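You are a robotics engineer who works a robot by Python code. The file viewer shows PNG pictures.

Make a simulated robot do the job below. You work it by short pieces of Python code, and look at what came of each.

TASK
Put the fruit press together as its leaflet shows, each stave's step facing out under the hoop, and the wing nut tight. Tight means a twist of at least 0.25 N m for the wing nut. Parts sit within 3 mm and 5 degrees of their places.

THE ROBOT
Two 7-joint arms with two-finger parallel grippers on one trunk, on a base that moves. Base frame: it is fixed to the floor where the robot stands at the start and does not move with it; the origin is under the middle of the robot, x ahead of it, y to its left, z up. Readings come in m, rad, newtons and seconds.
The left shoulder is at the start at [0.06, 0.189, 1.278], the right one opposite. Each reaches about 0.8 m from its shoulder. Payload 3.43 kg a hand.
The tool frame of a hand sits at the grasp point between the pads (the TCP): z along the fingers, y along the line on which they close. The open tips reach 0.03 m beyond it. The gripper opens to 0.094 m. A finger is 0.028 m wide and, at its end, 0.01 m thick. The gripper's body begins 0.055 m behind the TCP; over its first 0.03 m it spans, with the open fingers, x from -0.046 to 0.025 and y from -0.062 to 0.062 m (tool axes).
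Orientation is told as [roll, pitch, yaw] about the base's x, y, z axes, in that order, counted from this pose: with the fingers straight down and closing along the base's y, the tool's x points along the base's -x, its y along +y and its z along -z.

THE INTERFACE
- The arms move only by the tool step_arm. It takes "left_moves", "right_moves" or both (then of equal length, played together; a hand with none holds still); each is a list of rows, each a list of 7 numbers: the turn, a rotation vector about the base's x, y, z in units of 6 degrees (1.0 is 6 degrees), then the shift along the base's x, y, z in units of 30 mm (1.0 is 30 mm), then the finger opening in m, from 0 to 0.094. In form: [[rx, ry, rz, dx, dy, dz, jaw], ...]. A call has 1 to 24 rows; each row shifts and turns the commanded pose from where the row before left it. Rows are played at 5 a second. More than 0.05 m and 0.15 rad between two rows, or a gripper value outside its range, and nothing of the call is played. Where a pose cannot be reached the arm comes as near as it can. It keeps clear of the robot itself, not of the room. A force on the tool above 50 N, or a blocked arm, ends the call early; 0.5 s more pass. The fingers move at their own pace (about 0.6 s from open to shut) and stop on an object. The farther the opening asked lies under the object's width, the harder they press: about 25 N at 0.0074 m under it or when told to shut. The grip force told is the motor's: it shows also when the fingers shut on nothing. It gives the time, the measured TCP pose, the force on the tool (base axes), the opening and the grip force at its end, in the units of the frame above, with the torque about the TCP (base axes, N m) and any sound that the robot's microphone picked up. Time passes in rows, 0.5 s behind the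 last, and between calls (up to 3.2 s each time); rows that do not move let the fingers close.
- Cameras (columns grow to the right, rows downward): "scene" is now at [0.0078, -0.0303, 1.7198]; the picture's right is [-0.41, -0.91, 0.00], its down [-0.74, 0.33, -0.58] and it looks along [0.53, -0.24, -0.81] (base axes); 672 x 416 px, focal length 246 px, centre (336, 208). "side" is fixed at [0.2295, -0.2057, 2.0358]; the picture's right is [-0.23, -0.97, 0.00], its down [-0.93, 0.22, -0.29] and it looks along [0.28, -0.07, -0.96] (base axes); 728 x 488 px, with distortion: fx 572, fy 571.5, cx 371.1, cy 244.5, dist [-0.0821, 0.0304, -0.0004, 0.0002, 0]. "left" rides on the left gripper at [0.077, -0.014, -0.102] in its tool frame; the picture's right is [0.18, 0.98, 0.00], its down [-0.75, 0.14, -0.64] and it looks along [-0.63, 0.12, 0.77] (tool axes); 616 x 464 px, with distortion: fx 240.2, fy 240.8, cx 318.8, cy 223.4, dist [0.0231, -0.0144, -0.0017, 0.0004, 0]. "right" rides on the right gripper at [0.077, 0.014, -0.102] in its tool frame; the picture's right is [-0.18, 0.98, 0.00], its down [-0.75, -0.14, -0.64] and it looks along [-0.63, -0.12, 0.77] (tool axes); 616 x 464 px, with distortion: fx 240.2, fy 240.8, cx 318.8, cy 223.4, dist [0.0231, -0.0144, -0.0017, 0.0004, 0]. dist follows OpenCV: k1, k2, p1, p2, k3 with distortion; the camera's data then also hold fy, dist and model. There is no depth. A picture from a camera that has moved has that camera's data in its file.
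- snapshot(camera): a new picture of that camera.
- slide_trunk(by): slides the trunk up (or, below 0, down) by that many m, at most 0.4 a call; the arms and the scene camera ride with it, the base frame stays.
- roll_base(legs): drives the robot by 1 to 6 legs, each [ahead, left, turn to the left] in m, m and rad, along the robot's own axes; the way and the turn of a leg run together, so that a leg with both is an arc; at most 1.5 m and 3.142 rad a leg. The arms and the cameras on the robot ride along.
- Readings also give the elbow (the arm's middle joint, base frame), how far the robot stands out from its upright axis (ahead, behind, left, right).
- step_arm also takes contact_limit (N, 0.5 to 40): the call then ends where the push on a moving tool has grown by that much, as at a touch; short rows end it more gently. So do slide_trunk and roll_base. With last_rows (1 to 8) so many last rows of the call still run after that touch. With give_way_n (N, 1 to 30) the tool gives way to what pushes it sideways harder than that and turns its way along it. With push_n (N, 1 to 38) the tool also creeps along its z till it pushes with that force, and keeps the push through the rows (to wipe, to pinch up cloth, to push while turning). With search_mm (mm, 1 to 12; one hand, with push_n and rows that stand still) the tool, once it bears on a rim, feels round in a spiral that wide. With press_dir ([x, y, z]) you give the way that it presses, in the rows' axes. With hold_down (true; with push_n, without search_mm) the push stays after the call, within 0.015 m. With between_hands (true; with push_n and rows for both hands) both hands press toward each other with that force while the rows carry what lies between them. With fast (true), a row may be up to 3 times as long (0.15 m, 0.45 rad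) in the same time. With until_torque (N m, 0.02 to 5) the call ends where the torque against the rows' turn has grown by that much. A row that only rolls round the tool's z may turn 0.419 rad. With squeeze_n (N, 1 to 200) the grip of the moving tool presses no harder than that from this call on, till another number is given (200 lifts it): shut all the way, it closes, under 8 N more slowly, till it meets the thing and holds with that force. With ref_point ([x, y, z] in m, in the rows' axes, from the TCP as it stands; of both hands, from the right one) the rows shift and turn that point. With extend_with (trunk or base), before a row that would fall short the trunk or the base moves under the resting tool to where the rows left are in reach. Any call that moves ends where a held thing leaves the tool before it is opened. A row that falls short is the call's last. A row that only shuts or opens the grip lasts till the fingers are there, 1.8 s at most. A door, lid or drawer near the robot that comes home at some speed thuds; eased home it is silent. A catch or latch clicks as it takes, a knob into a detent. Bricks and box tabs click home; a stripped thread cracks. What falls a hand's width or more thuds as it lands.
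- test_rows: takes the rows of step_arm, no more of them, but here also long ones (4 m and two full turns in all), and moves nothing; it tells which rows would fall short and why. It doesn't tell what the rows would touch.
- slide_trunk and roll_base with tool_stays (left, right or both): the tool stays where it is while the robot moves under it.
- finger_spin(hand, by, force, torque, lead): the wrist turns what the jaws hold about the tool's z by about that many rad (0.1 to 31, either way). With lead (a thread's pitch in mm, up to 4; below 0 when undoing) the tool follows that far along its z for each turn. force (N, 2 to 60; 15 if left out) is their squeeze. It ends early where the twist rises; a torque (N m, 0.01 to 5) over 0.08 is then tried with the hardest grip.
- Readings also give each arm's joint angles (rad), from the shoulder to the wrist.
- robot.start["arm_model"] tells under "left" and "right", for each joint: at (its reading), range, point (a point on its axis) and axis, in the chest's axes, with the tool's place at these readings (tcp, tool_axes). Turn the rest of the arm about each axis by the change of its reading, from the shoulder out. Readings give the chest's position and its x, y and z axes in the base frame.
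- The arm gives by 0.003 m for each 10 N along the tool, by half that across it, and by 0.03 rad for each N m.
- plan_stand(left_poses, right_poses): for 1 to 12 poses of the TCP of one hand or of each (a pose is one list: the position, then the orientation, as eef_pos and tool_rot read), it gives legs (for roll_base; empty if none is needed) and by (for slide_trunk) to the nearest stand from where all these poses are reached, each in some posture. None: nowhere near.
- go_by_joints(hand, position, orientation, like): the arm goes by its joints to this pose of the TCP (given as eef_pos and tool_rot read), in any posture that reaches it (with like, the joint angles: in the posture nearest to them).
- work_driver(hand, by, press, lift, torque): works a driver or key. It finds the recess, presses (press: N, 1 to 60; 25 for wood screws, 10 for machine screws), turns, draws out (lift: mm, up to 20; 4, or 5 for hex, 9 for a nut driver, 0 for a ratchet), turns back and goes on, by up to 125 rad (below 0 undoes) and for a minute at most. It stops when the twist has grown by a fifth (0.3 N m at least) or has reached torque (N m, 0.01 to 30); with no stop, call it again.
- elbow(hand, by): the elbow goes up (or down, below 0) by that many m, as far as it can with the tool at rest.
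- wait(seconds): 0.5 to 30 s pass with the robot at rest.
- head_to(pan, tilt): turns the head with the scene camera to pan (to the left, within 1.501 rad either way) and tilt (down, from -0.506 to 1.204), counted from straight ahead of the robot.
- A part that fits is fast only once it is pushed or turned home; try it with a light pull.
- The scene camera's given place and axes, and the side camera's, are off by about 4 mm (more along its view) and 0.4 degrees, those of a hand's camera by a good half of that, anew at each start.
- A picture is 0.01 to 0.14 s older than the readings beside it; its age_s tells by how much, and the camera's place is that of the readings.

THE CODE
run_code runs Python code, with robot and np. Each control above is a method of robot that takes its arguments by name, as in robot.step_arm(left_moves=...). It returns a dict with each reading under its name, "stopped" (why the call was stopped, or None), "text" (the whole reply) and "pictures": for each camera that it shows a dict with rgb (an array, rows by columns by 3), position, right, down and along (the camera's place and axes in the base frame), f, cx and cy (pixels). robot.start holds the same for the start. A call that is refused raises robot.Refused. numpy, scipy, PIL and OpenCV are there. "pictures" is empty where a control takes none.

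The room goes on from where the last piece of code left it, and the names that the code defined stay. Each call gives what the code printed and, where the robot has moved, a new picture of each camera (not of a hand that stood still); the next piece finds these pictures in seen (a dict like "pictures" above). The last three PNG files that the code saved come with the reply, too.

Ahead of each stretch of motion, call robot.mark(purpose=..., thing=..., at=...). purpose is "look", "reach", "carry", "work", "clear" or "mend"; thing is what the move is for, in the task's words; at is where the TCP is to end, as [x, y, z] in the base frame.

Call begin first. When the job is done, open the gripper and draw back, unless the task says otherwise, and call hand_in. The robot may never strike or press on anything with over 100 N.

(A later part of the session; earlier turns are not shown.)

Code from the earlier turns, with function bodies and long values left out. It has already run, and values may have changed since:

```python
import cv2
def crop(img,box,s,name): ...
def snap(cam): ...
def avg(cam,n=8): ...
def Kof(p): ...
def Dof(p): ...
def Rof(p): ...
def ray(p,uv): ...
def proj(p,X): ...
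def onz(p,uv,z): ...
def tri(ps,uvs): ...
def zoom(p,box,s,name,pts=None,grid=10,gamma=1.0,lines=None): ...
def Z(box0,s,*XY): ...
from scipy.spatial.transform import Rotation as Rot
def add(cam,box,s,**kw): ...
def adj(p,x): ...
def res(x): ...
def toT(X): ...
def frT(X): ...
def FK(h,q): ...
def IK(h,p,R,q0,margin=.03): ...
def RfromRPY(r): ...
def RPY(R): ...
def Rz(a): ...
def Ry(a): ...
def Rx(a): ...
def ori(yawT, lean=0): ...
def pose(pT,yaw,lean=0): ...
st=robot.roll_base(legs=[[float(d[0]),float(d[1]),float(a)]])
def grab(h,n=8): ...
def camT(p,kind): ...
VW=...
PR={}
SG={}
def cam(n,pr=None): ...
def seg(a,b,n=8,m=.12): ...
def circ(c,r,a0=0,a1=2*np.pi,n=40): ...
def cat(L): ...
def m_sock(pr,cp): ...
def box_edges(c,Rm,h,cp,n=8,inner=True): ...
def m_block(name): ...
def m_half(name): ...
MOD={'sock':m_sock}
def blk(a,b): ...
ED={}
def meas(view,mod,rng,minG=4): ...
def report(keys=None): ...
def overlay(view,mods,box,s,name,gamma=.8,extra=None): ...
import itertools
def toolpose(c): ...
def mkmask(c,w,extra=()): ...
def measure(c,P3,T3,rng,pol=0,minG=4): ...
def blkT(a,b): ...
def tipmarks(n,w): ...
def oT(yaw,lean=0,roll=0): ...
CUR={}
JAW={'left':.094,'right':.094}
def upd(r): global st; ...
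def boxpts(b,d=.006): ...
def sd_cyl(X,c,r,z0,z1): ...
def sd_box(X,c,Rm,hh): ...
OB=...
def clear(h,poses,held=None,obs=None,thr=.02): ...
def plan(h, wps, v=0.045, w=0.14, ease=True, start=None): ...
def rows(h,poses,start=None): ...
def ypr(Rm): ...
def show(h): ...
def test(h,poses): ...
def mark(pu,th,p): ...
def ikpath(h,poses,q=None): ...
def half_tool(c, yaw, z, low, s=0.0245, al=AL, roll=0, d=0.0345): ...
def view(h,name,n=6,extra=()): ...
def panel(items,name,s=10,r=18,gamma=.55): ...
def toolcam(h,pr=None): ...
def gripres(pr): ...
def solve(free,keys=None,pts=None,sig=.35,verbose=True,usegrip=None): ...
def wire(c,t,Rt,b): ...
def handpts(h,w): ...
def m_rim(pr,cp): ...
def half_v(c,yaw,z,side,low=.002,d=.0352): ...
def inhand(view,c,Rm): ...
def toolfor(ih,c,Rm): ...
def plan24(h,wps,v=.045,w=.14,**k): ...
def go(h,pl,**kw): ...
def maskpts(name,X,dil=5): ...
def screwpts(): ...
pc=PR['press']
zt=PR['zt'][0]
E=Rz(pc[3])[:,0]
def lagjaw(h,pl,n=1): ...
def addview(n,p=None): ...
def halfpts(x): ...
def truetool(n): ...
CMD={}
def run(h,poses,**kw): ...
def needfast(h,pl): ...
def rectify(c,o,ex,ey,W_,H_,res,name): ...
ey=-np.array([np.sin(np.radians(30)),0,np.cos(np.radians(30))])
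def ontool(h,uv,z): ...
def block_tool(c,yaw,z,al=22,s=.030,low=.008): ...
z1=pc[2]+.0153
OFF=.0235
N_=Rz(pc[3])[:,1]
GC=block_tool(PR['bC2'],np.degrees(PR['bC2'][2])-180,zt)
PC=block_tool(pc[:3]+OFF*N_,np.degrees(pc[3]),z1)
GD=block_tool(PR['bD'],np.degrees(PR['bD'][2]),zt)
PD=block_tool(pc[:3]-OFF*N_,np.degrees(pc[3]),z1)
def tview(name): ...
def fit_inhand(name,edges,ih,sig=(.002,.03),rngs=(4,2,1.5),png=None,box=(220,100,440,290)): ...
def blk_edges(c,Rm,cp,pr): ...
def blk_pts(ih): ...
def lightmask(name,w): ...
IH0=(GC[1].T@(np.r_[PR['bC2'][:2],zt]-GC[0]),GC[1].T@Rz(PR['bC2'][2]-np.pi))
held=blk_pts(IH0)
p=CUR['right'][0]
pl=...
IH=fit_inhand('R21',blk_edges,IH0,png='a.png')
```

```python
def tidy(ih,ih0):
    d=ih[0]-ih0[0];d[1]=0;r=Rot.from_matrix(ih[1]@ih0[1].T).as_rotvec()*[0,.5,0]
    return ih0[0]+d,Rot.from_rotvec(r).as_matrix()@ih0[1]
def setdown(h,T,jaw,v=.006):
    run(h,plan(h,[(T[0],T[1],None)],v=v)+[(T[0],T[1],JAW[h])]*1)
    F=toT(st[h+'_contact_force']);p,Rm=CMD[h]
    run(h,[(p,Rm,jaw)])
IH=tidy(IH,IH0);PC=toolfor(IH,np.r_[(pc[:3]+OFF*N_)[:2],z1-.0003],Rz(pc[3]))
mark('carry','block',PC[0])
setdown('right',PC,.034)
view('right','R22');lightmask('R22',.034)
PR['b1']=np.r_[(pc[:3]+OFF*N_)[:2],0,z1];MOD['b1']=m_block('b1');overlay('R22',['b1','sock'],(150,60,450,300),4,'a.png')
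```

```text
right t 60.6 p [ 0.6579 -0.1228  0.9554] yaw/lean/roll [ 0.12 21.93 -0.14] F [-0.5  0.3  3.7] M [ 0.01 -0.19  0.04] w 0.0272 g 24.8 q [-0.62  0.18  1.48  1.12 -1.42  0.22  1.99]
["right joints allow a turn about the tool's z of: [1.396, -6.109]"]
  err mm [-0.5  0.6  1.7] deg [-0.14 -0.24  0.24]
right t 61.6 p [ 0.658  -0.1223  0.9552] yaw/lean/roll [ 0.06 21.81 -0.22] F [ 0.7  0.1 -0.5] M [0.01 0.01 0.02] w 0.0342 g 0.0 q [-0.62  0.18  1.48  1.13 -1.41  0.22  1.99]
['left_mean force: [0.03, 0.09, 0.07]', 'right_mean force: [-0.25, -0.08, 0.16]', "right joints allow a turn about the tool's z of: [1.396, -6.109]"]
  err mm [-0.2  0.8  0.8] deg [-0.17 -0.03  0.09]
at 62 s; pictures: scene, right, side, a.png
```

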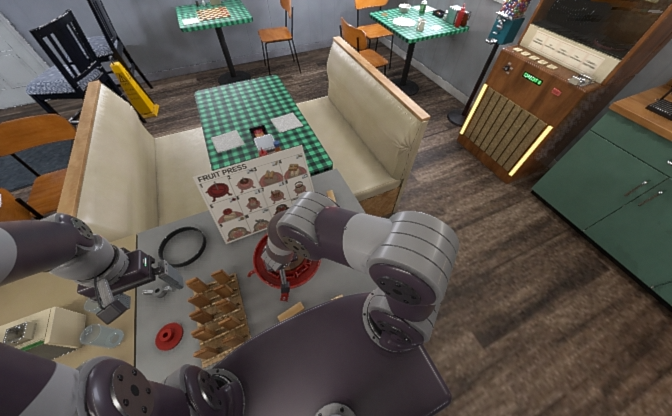

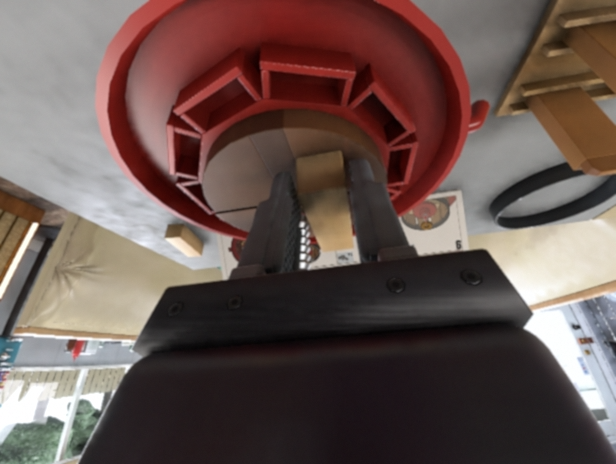

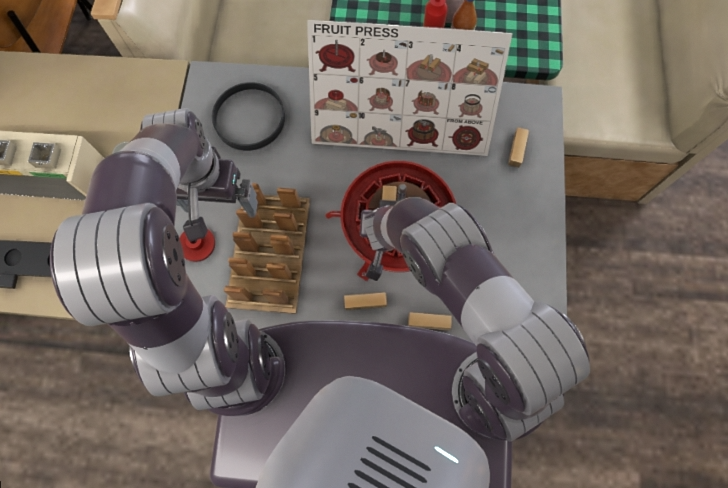

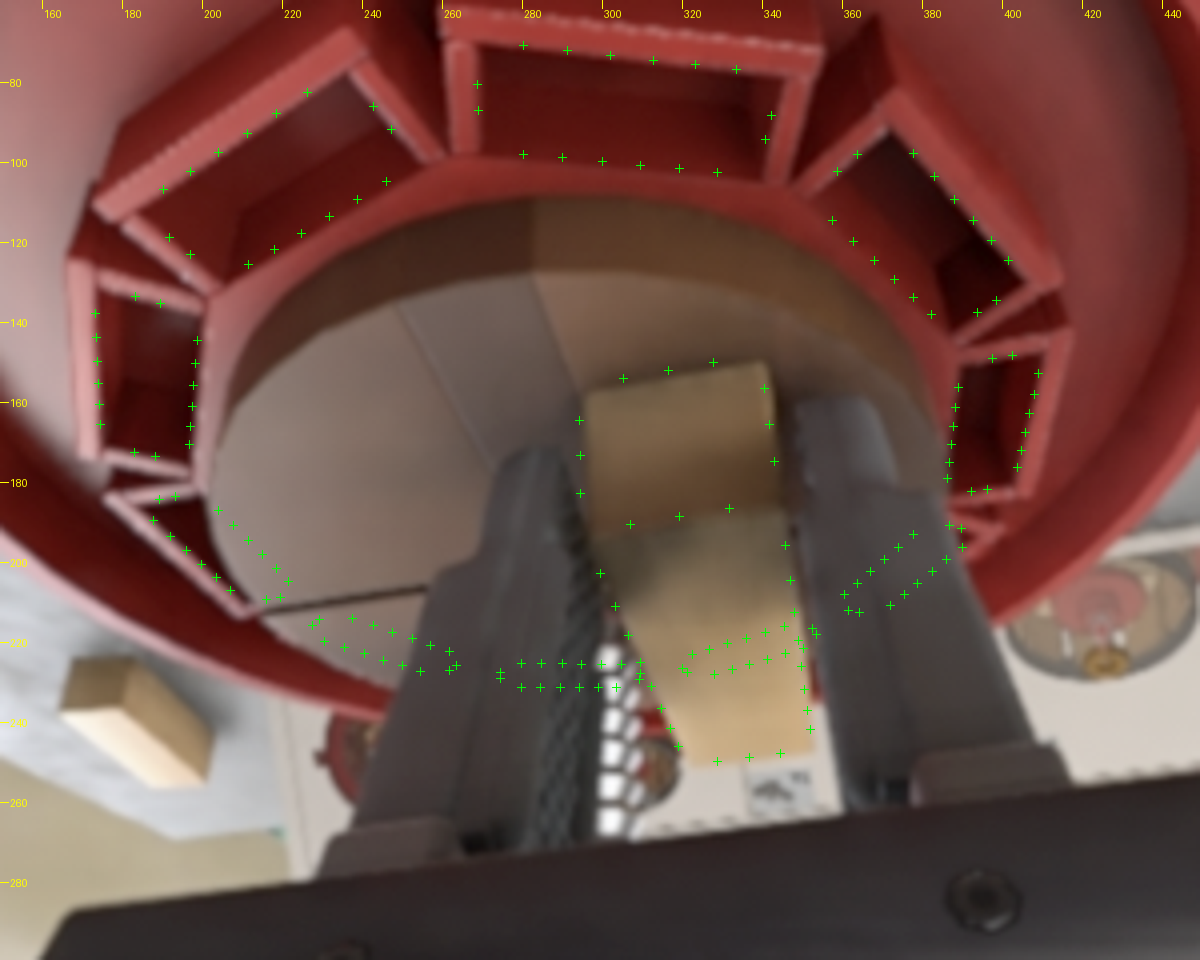

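```python
def blkob(k): return lambda X:sd_box(X,np.r_[PR[k][:2],(PR[k][3] if len(PR[k])>3 else zt)+.0134],Rz(PR[k][2]),PR['bdim']/2)
OB['b1']=blkob('b1')
p,Rm=CMD['right']
pl=lagjaw('right',plan24('right',[(p-.05*Rm[:,2],None,.034,.008),([.615,-.16,1.015],None,.04,.02),([.65,-.31,1.01],None,.046,.06),(GD[0]-.06*GD[1][:,2],GD[1],.046,.03),(*GD,.046)],v=.04))
pl=[(p-.012*Rm[:,2],Rm,.034)]+pl
print(len(pl),clear('right',pl[2:],thr=.03),[x[0].round(3) for x in pl[:4]]);test('right',pl)
```

```text
17 {('fing', 'table'): (0.0081, 14)} [array([ 0.654, -0.123,  0.966]), array([ 0.65 , -0.123,  0.976]), array([ 0.633, -0.132,  1.005]), array([ 0.618, -0.165,  1.014])]
test: right hand would fall short: row 15, 16 (row 15: joint 5 at its end (1 is at the shoulder); short by 0.004 m and 0.0 rad; another posture of the arm reaches the last pose; with extend_with the robot looks for a place from which the rows are in reach)
at 62 s; pictures: scene, side
```

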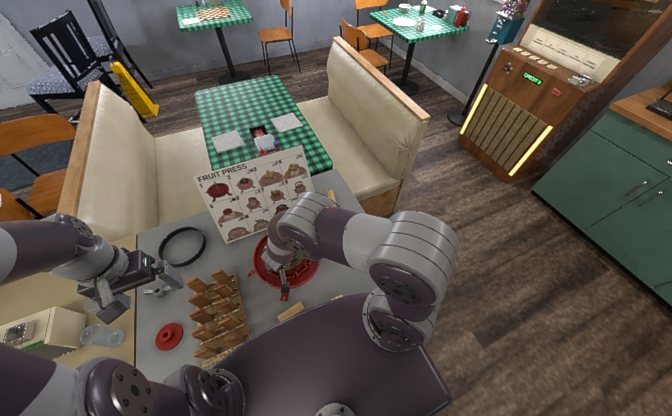

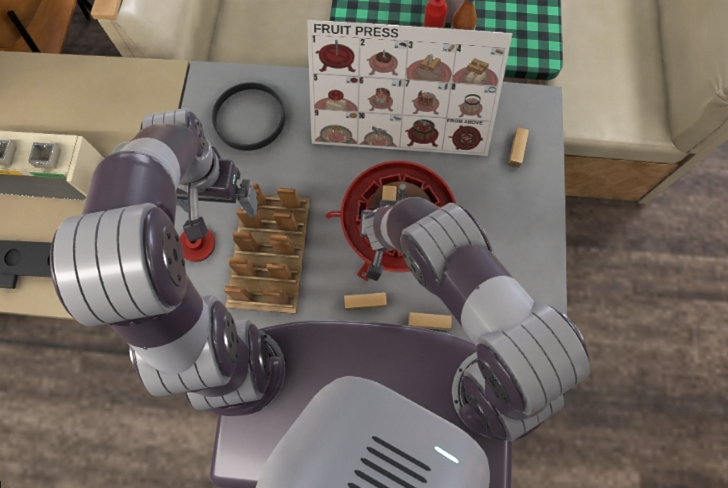

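```python
pl=lagjaw('right',plan24('right',[(p-.05*Rm[:,2],None,.034,.008),([.61,-.16,1.015],oT(0,14),.04,.02),([.645,-.31,1.01],oT(-3,2),.046,.06),(GD[0]-.06*GD[1][:,2],GD[1],.046,.03),(*GD,.046)],v=.04))
print(len(pl),clear('right',pl[1:],thr=.03),[x[0].round(3) for x in pl[:4]]);print(ikpath('right',pl)[::2].round(2))
r=robot.test_rows(right_moves=rows('right',pl));print(r['text'])
if 'every row' in r['text']:
    mark('reach','block',GD[0]);go('right',pl)
    view('right','R23');lightmask('R23',.046);overlay('R23',['bD'],(200,80,480,300),4,'a.png')
    addview('S5',camT(avg('side'),'side'));overlay('S5',['b1'],(355,165,445,260),9,'b.png')
```

```text
16 {('fing', 'table'): (0.0081, 14)} [array([ 0.65 , -0.123,  0.976]), array([ 0.632, -0.132,  1.005]), array([ 0.614, -0.164,  1.014]), array([ 0.62 , -0.201,  1.014])]
[[-0.64  0.1   1.45  1.24 -1.38  0.23  1.97  0.  ]
 [-0.53  0.08  1.11  1.71 -1.29  0.12  1.8   0.  ]
 [-0.23  0.32  0.74  1.94 -1.37  0.03  1.62  0.  ]
 [ 0.01  0.7   0.22  2.1  -0.03  0.08  0.07  0.  ]
 [ 0.1   0.85  0.2   1.91 -0.08  0.03  0.06  0.  ]
 [ 0.15  1.01  0.22  1.64  0.08  0.02 -0.11  0.  ]
 [ 0.19  1.2   0.21  1.33  0.17  0.05 -0.2   0.  ]
 [ 0.2   1.47  0.11  1.05  0.07  0.13 -0.09  0.  ]]
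every row is in reach
right t 66.9 p [ 0.8799 -0.412   0.8394] yaw/lean/roll [-10.5   21.76   0.24] F [0.1 0.  0.2] M [ 0.03 -0.02 -0.02] w 0.0457 g 0.0 q [ 0.2   1.47  0.23  0.89  0.06  0.17 -0.08]
["right joints allow a turn about the tool's z of: [3.142, -2.967]"]
  err mm [ 1.6  0.8 -1.7] deg [0.28 0.19 0.03]
at 67 s; pictures: scene, right, side, a.png, b.png
```

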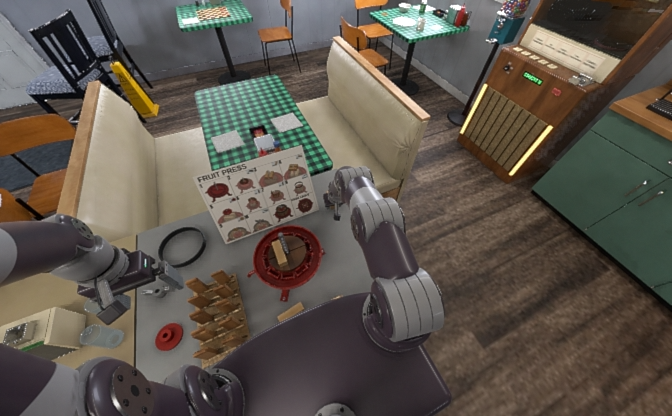

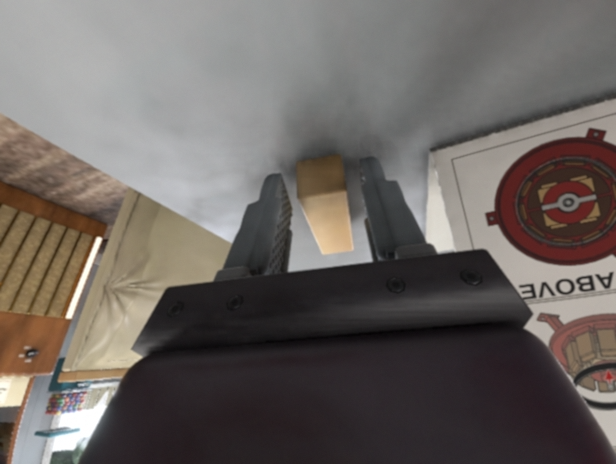

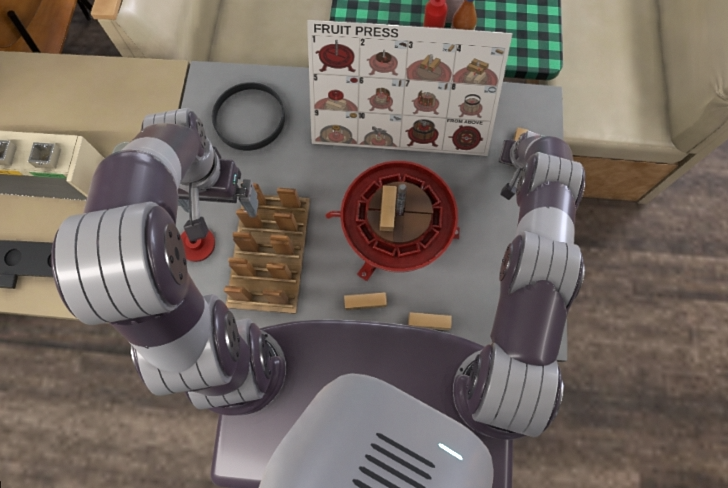

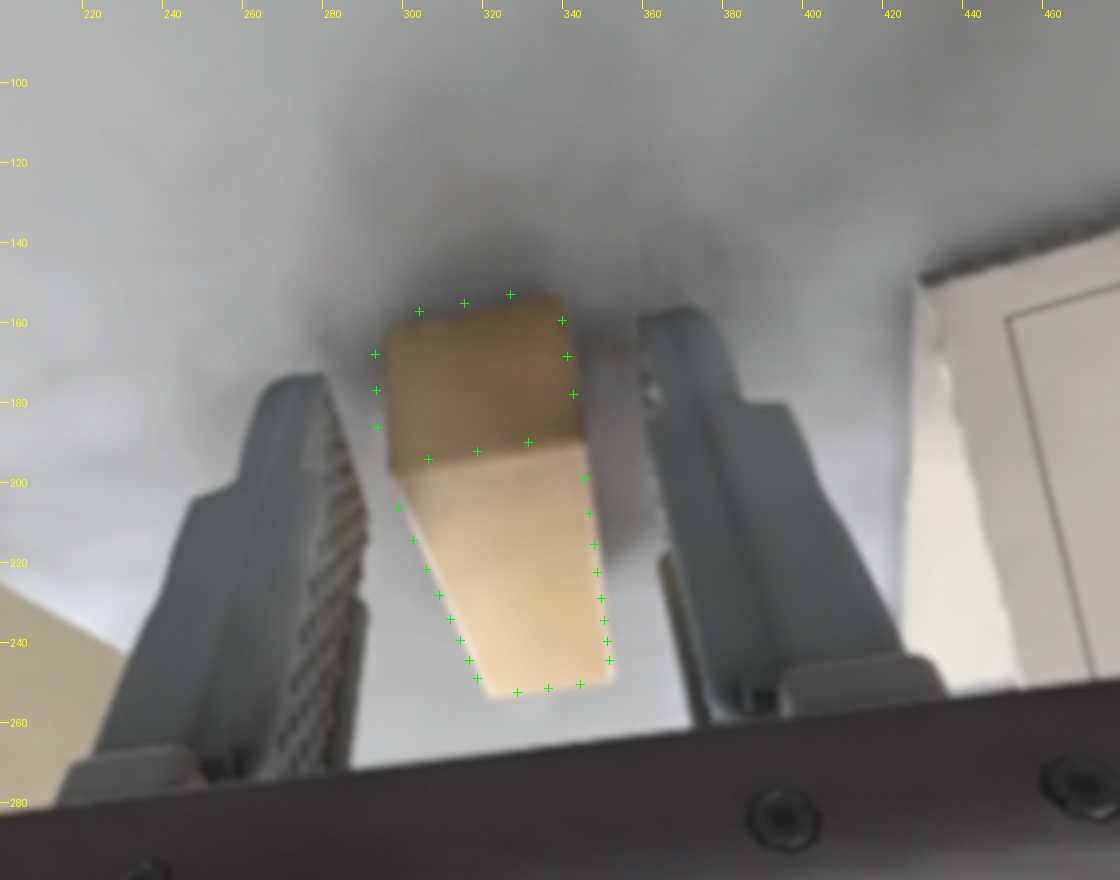

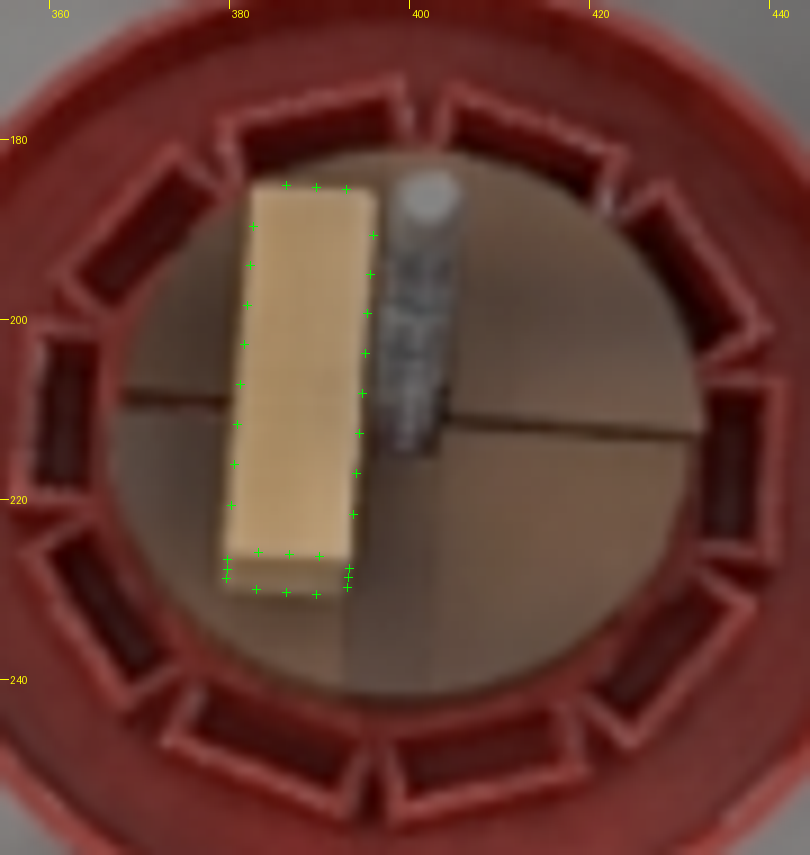

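```python
o=np.array([.897,-.23,.80])-.10*ey
im=rectify(cam('R23'),o+.02*ey+[0,-.035,0],np.array([0,-1,0]),ey,1200,1200,.00005,'c.png')
mark('reach','block',GD[0])
run('right',[(*GD,.034),(*GD,.0)])
IH0=(GD[1].T@(np.r_[PR['bD'][:2],zt]-GD[0]),GD[1].T@Rz(PR['bD'][2]))
held=blk_pts(IH0);p=CUR['right'][0]
pl=plan24('right',[(p+[-.05,0,.11],None,None,.04),([.70,-.30,.99],oT(-3,12),None,.05),(PD[0]+[-.003,-.03,.025],PD[1],None,.015),(PD[0]+[-.003,-.011,.012],PD[1],None)],v=.04)
print(len(pl),clear('right',pl,held,thr=.025))
r=robot.test_rows(right_moves=rows('right',pl));print(r['text'])
if 'every row' in r['text']:
    mark('carry','block',PD[0]);go('right',pl)
    view('right','R24');lightmask('R24',.027)
    IH=fit_inhand('R24',blk_edges,IH0,png='a.png');print(IH[0]-IH0[0],np.degrees(Rot.from_matrix(IH[1]@IH0[1].T).as_rotvec()))
    overlay('R24',['sock','b1'],(150,40,540,300),3,'b.png')
```

```text
right t 67.6 p [ 0.8776 -0.4134  0.8405] yaw/lean/roll [-10.52  21.59   0.28] F [ 0.  -0.7 -0.4] M [-0.01  0.01  0.  ] w 0.0269 g 25.5 q [ 0.2   1.47  0.23  0.89  0.06  0.18 -0.08]
["right joints allow a turn about the tool's z of: [3.142, -2.967]"]
  err mm [-0.7 -0.6 -0.6] deg [0.36 0.35 0.  ]
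12 {('fing', 'screw'): (0.0237, 11), ('fing', 'halves'): (0.0199, 11), ('body', 'screw'): (0.0167, 11), ('held', 'table'): (0.0203, 0), ('held', 'screw'): (0.0129, 11), ('held', 'halves'): (0.0118, 11)}
every row is in reach
right t 71.0 p [ 0.6525 -0.1819  0.9656] yaw/lean/roll [-0.34 21.95 -0.04] F [-0.5  0.  -1. ] M [0.01 0.07 0.  ] w 0.0269 g 25.4 q [-0.46  0.55  0.74  1.87  0.43 -0.41  0.03]
["right joints allow a turn about the tool's z of: [4.189, -3.142]"]
  err mm [-1.7 -0.5 -0.8] deg [-0.04  0.05 -0.21]
ih [-0.0013  0.0011 -0.0014 -0.0291 -0.0051 -0.0043] +- [0.0005 0.0004 0.0007 0.0174 0.0045 0.0053]
T ih 15 0.18 | 
[-0.0013  0.0011 -0.0014] [-1.6684 -0.2895 -0.2462]
at 71 s; pictures: scene, right, side, c.png, a.png, b.png
```

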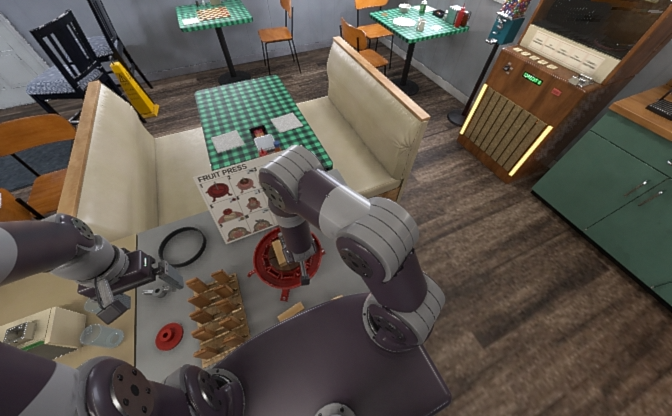

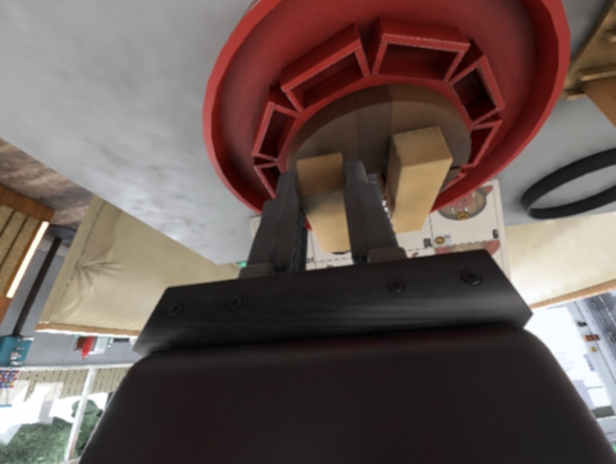

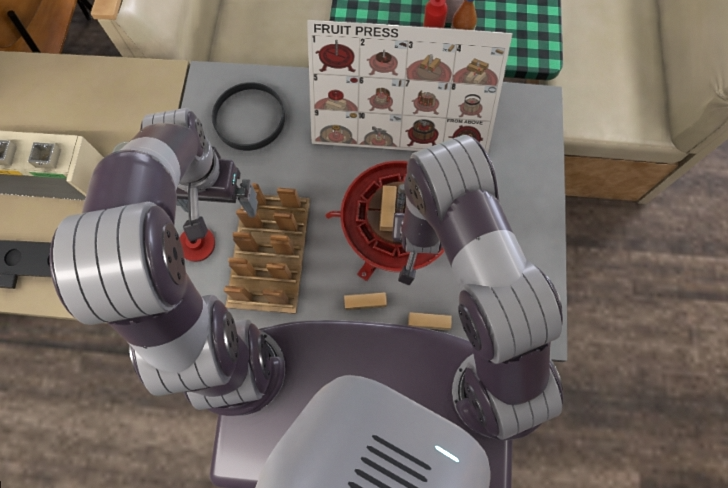

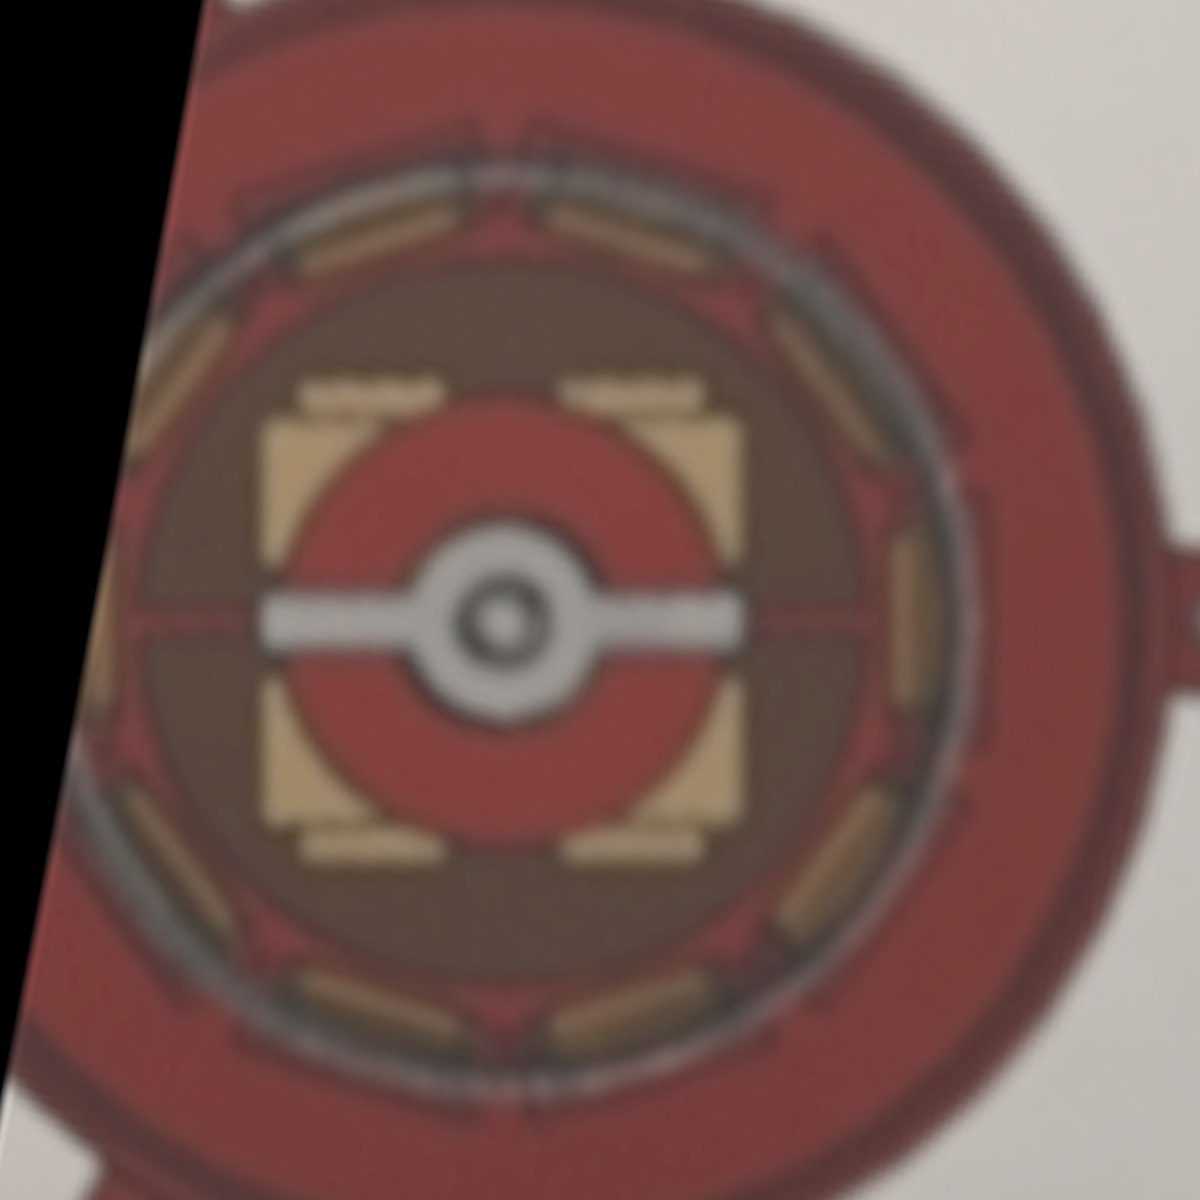

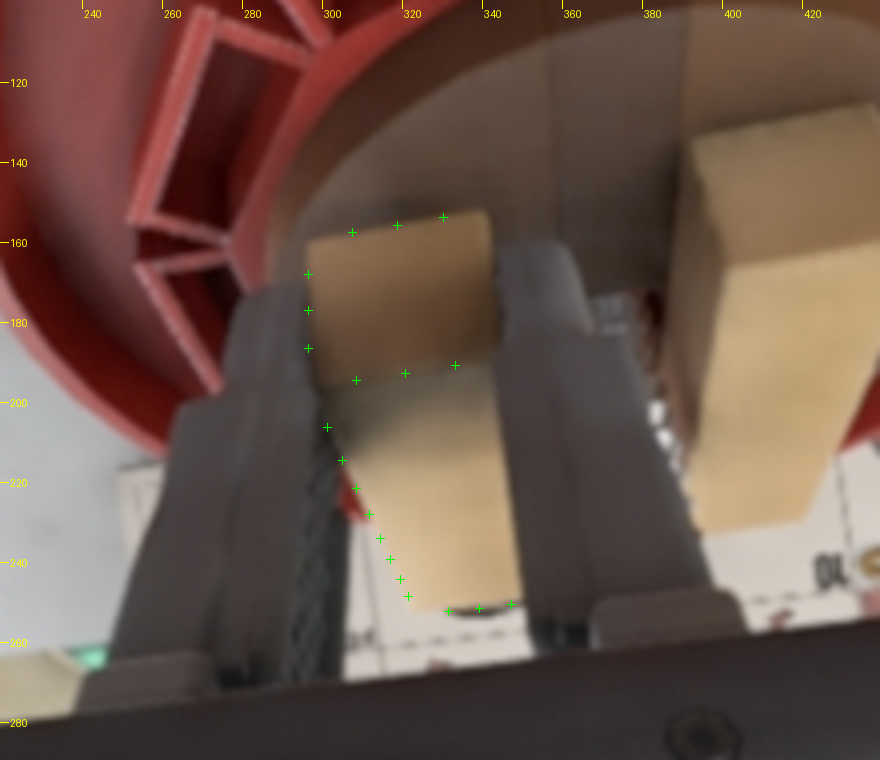

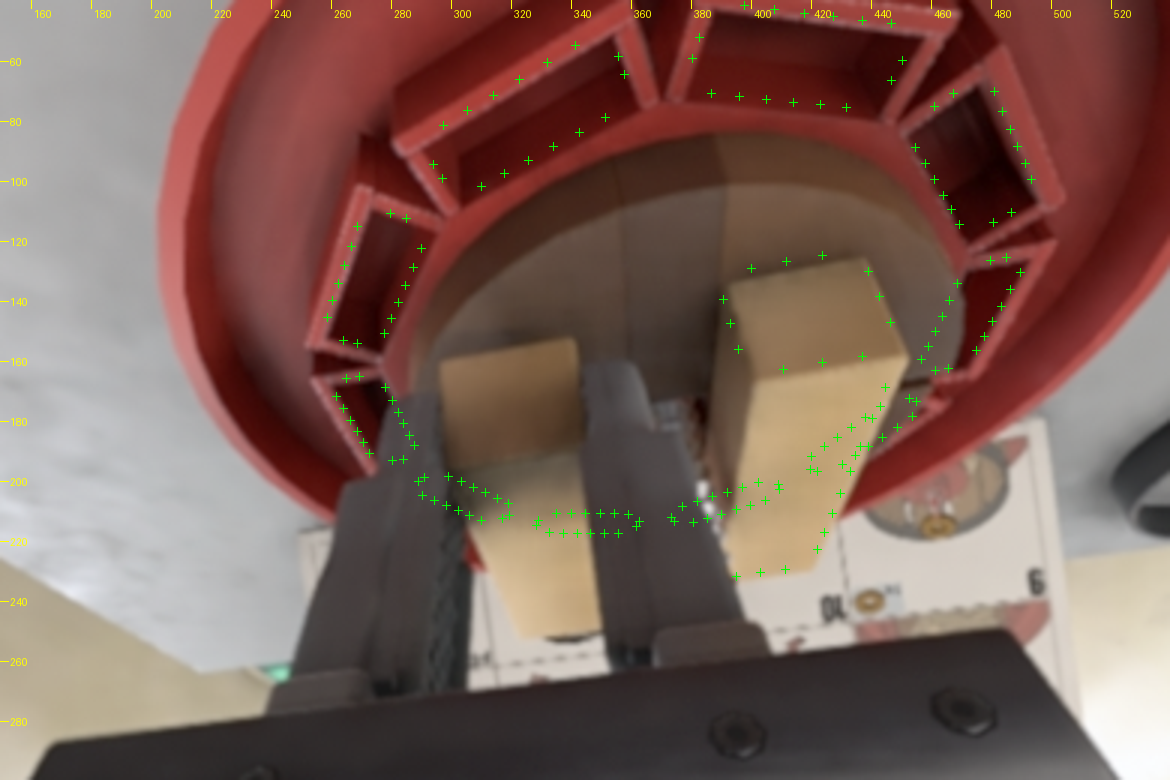

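```python
OFF=.024
IH=tidy(IH,IH0);PD=toolfor(IH,np.r_[(pc[:3]-OFF*N_)[:2],z1+.0003],Rz(pc[3]))
mark('carry','block',PD[0])
setdown('right',PD,.034)
view('right','R25');lightmask('R25',.034)
PR['b2']=np.r_[(pc[:3]-OFF*N_)[:2],0,z1];MOD['b2']=m_block('b2');OB['b2']=blkob('b2');overlay('R25',['b1','b2','sock'],(200,60,500,300),4,'a.png')
GB=block_tool(PR['bB'],np.degrees(PR['bB'][2]),zt);GA=block_tool(PR['bA'],np.degrees(PR['bA'][2]),zt)
z2=z1+.0268
PB=block_tool(pc[:3]+OFF*E,90+np.degrees(pc[3]),z2);PA=block_tool(pc[:3]-OFF*E,90+np.degrees(pc[3]),z2)
p,Rm=CMD['right']
pl=lagjaw('right',plan24('right',[(p-.05*Rm[:,2],None,.034,.008),([.59,-.20,1.005],oT(10,12),.04,.02),([.52,-.275,.96],oT(60,10),.046,.04),(GB[0]-.05*GB[1][:,2],GB[1],.046,.02),(*GB,.046)],v=.035))
print(len(pl),clear('right',pl[1:],thr=.03),[x[0].round(3) for x in pl[:4]]);print(ikpath('right',pl)[::2].round(2));test('right',pl)
```

```text
right t 72.5 p [ 0.6565 -0.1696  0.9536] yaw/lean/roll [-0.3  21.9  -0.06] F [-0.1 -2.3  3.2] M [0.02 0.04 0.01] w 0.0269 g 25.3 q [-0.49  0.6   0.73  1.83  0.47 -0.4   0.02]
["right joints allow a turn about the tool's z of: [4.189, -3.142]"]
  err mm [-0.1  1.3  0.6] deg [-0.06 -0.04 -0.17]
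right t 73.3 p [ 0.6571 -0.1696  0.9535] yaw/lean/roll [-0.27 21.87 -0.13] F [ 0.7 -0.1 -0.8] M [-0.03 -0.02  0.  ] w 0.0341 g 0.1 q [-0.49  0.61  0.73  1.82  0.47 -0.4   0.02]
['left_mean force: [-0.12, 0.16, 0.0]', 'right_mean force: [-0.24, -0.39, 0.86]', "right joints allow a turn about the tool's z of: [4.189, -3.142]"]
  err mm [0.6 0.8 0.3] deg [-0.11  0.   -0.07]
17 {('fing', 'table'): (0.0081, 15)} [array([ 0.65 , -0.17 ,  0.972]), array([ 0.635, -0.172,  1.   ]), array([ 0.609, -0.188,  1.003]), array([ 0.588, -0.203,  1.002])]
[[-0.5   0.54  0.72  1.89  0.5  -0.39  0.01  0.  ]
 [-0.46  0.37  0.73  2.05  0.35 -0.29 -0.    0.  ]
 [-0.35  0.33  0.79  2.11  0.01 -0.3  -0.01  0.  ]
 [-0.22  0.35  0.86  2.13 -0.19 -0.38 -0.21  0.  ]
 [-0.08  0.37  0.93  2.12 -0.32 -0.42 -0.5   0.  ]
 [ 0.07  0.43  1.01  2.05 -0.46 -0.46 -0.78  0.  ]
 [ 0.27  0.58  1.05  1.92 -0.72 -0.48 -1.    0.  ]
 [ 0.35  0.77  1.06  1.76 -0.89 -0.47 -1.12  0.  ]
 [ 0.28  0.89  1.08  1.64 -0.84 -0.51 -1.11  0.  ]]
test: every row is in reach
at 73 s; pictures: scene, right, side, a.png
```

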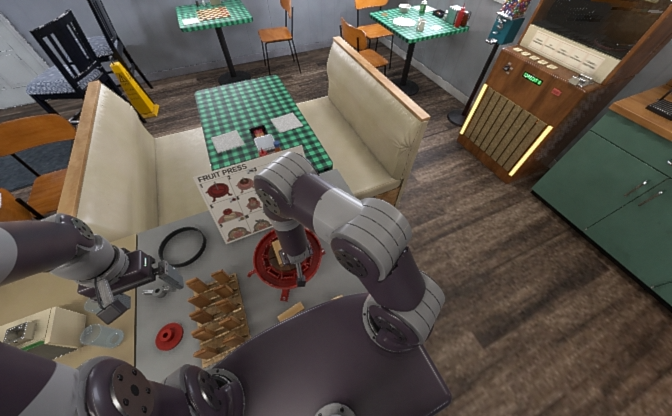

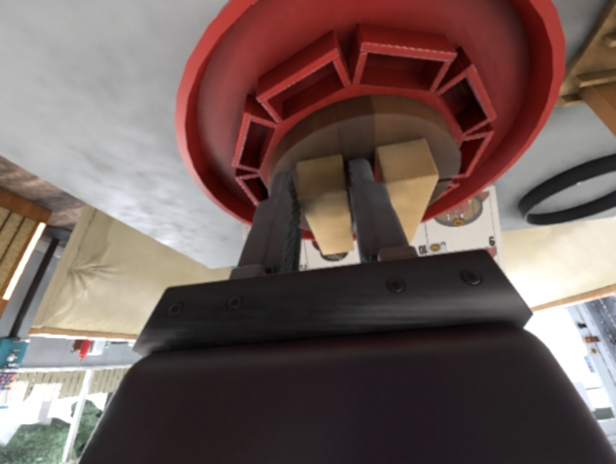

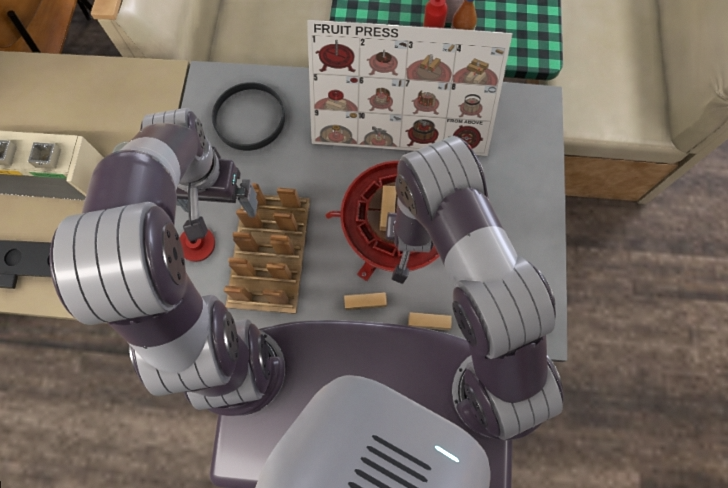

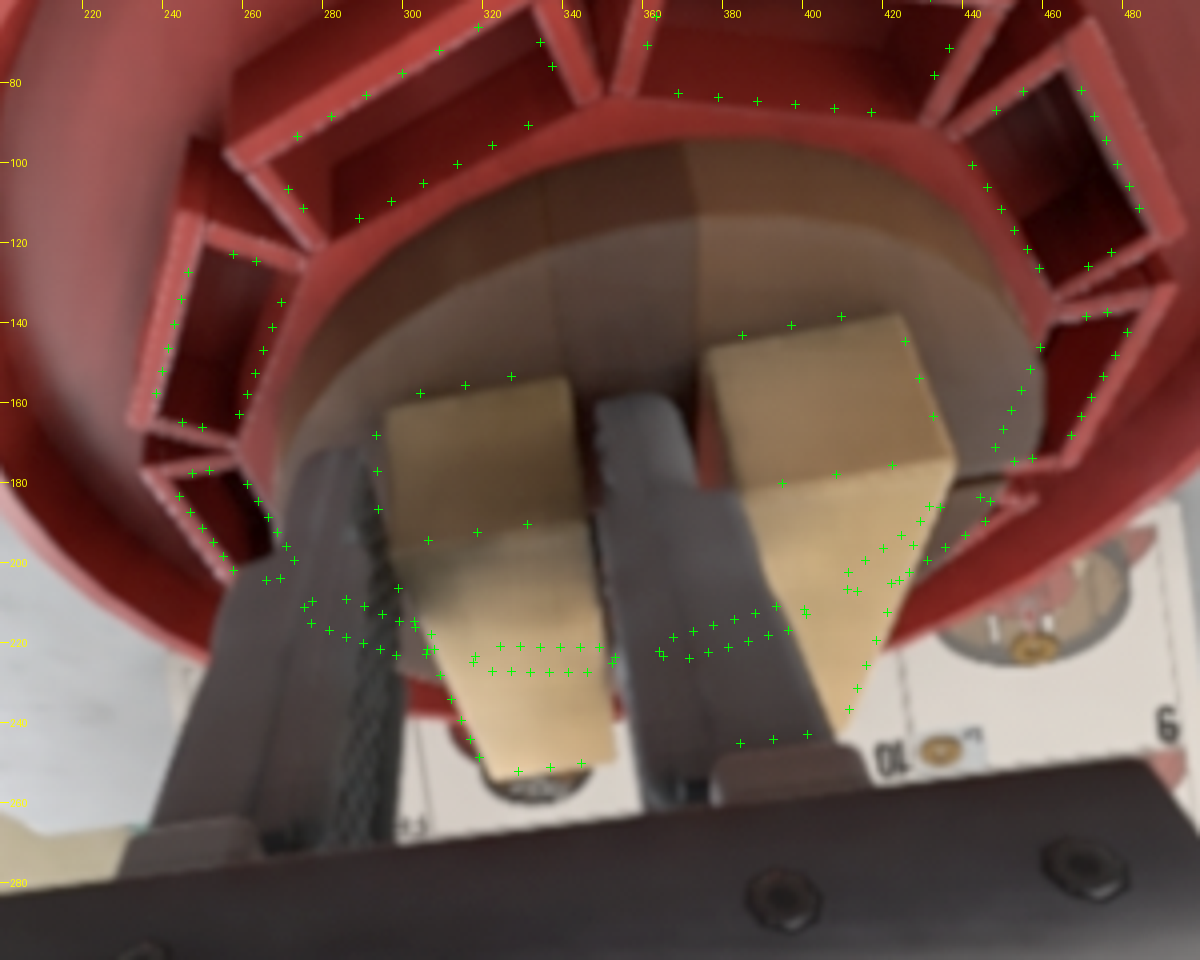

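```python
mark('reach','block',GB[0]);go('right',pl)
view('right','R26');lightmask('R26',.046);overlay('R26',['bB'],(200,80,480,300),4,'a.png')
addview('S6',camT(avg('side'),'side'));overlay('S6',['b1','b2'],(355,165,445,260),9,'b.png')
```

```text
right t 77.1 p [ 0.4884 -0.272   0.8409] yaw/lean/roll [89.84 22.11  0.12] F [0.5 0.1 0.2] M [-0.01  0.01  0.01] w 0.0458 g 0.0 q [ 0.28  0.85  1.14  1.59 -0.88 -0.49 -1.06]
["right joints allow a turn about the tool's z of: [4.363, -2.443]"]
  err mm [-0.9 -0.6 -0.3] deg [ 0.11  0.12 -0.03]
at 77 s; pictures: scene, right, side, a.png, b.png
```

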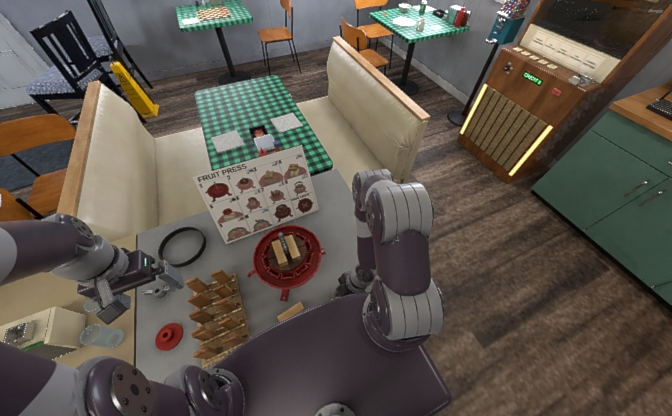

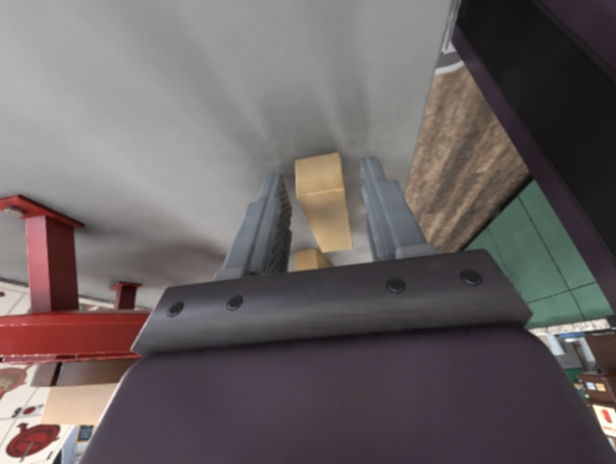

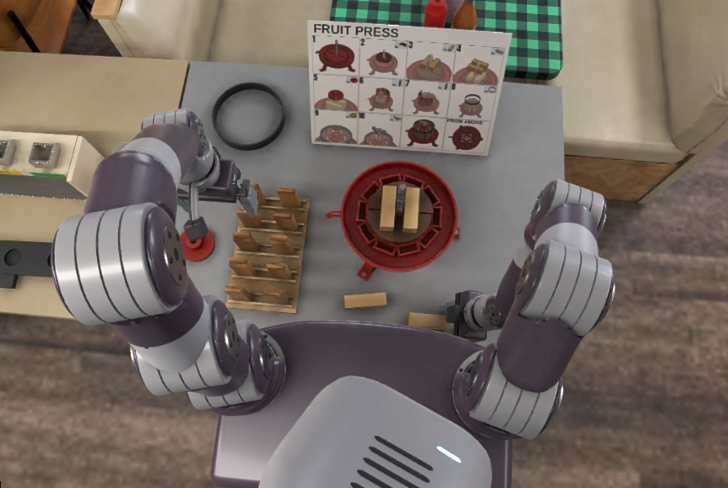

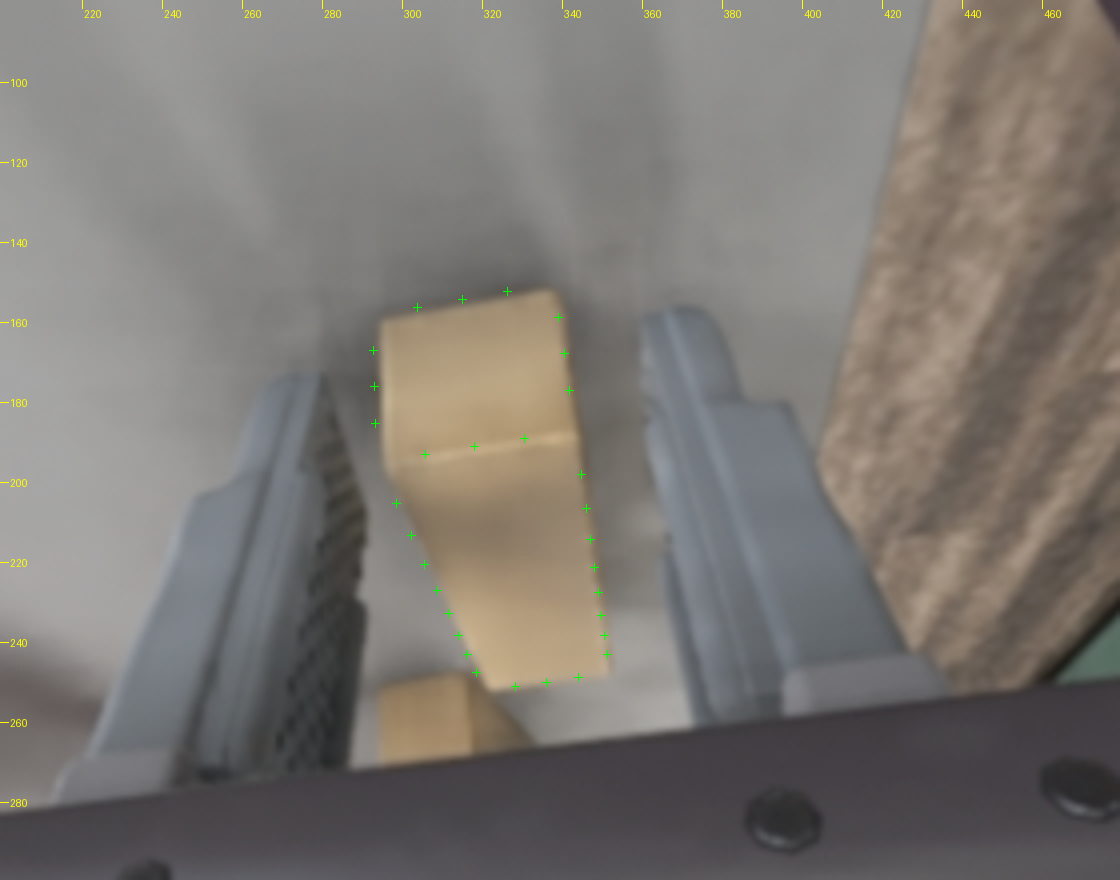

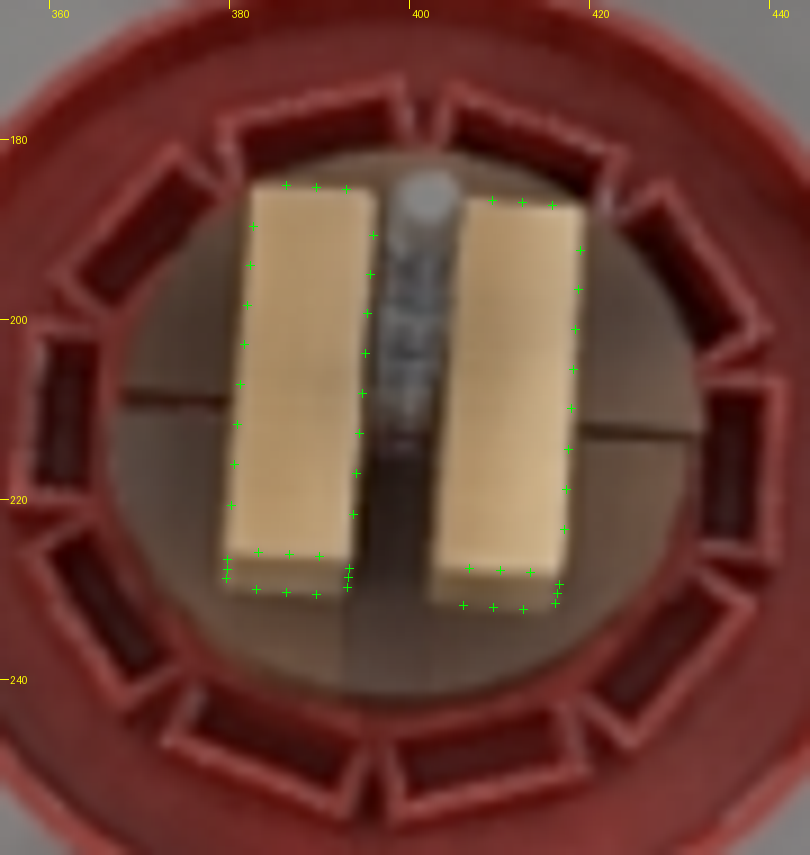

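```python
mark('reach','block',GB[0])
run('right',[(*GB,.034),(*GB,.0)])
IH0=(GB[1].T@(np.r_[PR['bB'][:2],zt]-GB[0]),GB[1].T@Rz(PR['bB'][2]))
held=blk_pts(IH0);p=CUR['right'][0]
pl=plan24('right',[([.51,-.28,.99],None,None,.06),([.75,-.275,1.02],PB[1],None,.045),(PB[0]+[.014,-.02,.02],PB[1],None,.008),(PB[0]+[.011,-.003,.012],PB[1],None)],v=.04)
print(len(pl),clear('right',pl,held,thr=.025));print(ikpath('right',pl)[::2].round(2))
r=robot.test_rows(right_moves=rows('right',pl));print(r['text'])
if 'every row' in r['text']:
    mark('carry','block',PB[0]);go('right',pl)
    view('right','R27');lightmask('R27',.027)
    IH=fit_inhand('R27',blk_edges,IH0,png='a.png');print(IH[0]-IH0[0],np.degrees(Rot.from_matrix(IH[1]@IH0[1].T).as_rotvec()))
    overlay('R27',['sock','b1','b2'],(150,40,540,300),3,'b.png')
```

```text
right t 77.8 p [ 0.4887 -0.2719  0.8413] yaw/lean/roll [89.83 22.08  0.16] F [0.3 0.4 0. ] M [-0.03 -0.02  0.  ] w 0.0269 g 24.9 q [ 0.28  0.84  1.14  1.6  -0.88 -0.49 -1.06]
["right joints allow a turn about the tool's z of: [4.363, -2.443]"]
  err mm [-0.5 -0.5  0.2] deg [ 0.08  0.16 -0.03]
13 {('fing', 'screw'): (0.0241, 12), ('fing', 'b2'): (0.0217, 12), ('body', 'screw'): (0.0246, 12), ('held', 'table'): (0.023, 0), ('held', 'screw'): (0.0134, 12), ('held', 'b1'): (0.012, 12), ('held', 'b2'): (0.012, 12)}
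[[ 0.28  0.77  1.12  1.68 -0.9  -0.48 -1.04  0.  ]
 [ 0.28  0.54  0.95  2.   -1.02 -0.44 -0.9   0.  ]
 [ 0.23  0.57  0.53  2.22 -1.36 -0.38 -0.47  0.  ]
 [ 0.17  0.76  0.18  2.16 -1.84 -0.39  0.11  0.  ]
 [ 0.13  0.89  0.    1.96 -2.26 -0.5   0.62  0.  ]
 [-0.    0.98 -0.03  1.83 -2.3  -0.53  0.8   0.  ]
 [-0.09  0.99 -0.01  1.83 -2.19 -0.48  0.78  0.  ]]
every row is in reach
right t 80.8 p [ 0.7319 -0.194   0.9935] yaw/lean/roll [89.91 21.99  0.15] F [-0.4 -0.  -0.7] M [-0.02 -0.01 -0.02] w 0.0269 g 24.5 q [-0.08  1.01 -0.07  1.87 -2.19 -0.48  0.77]
["right joints allow a turn about the tool's z of: [2.094, -3.84]"]
  err mm [-1.5 -2.6  0.3] deg [-0.01  0.15  0.03]
ih [-0.0012 -0.0004 -0.0007  0.0222  0.0111  0.0019] +- [0.0004 0.0003 0.0005 0.0149 0.0034 0.0043]
T ih 17 0.12 | 
[-0.0012 -0.0004 -0.0007] [1.273  0.6384 0.1113]
at 81 s; pictures: scene, right, side, a.png, b.png
```

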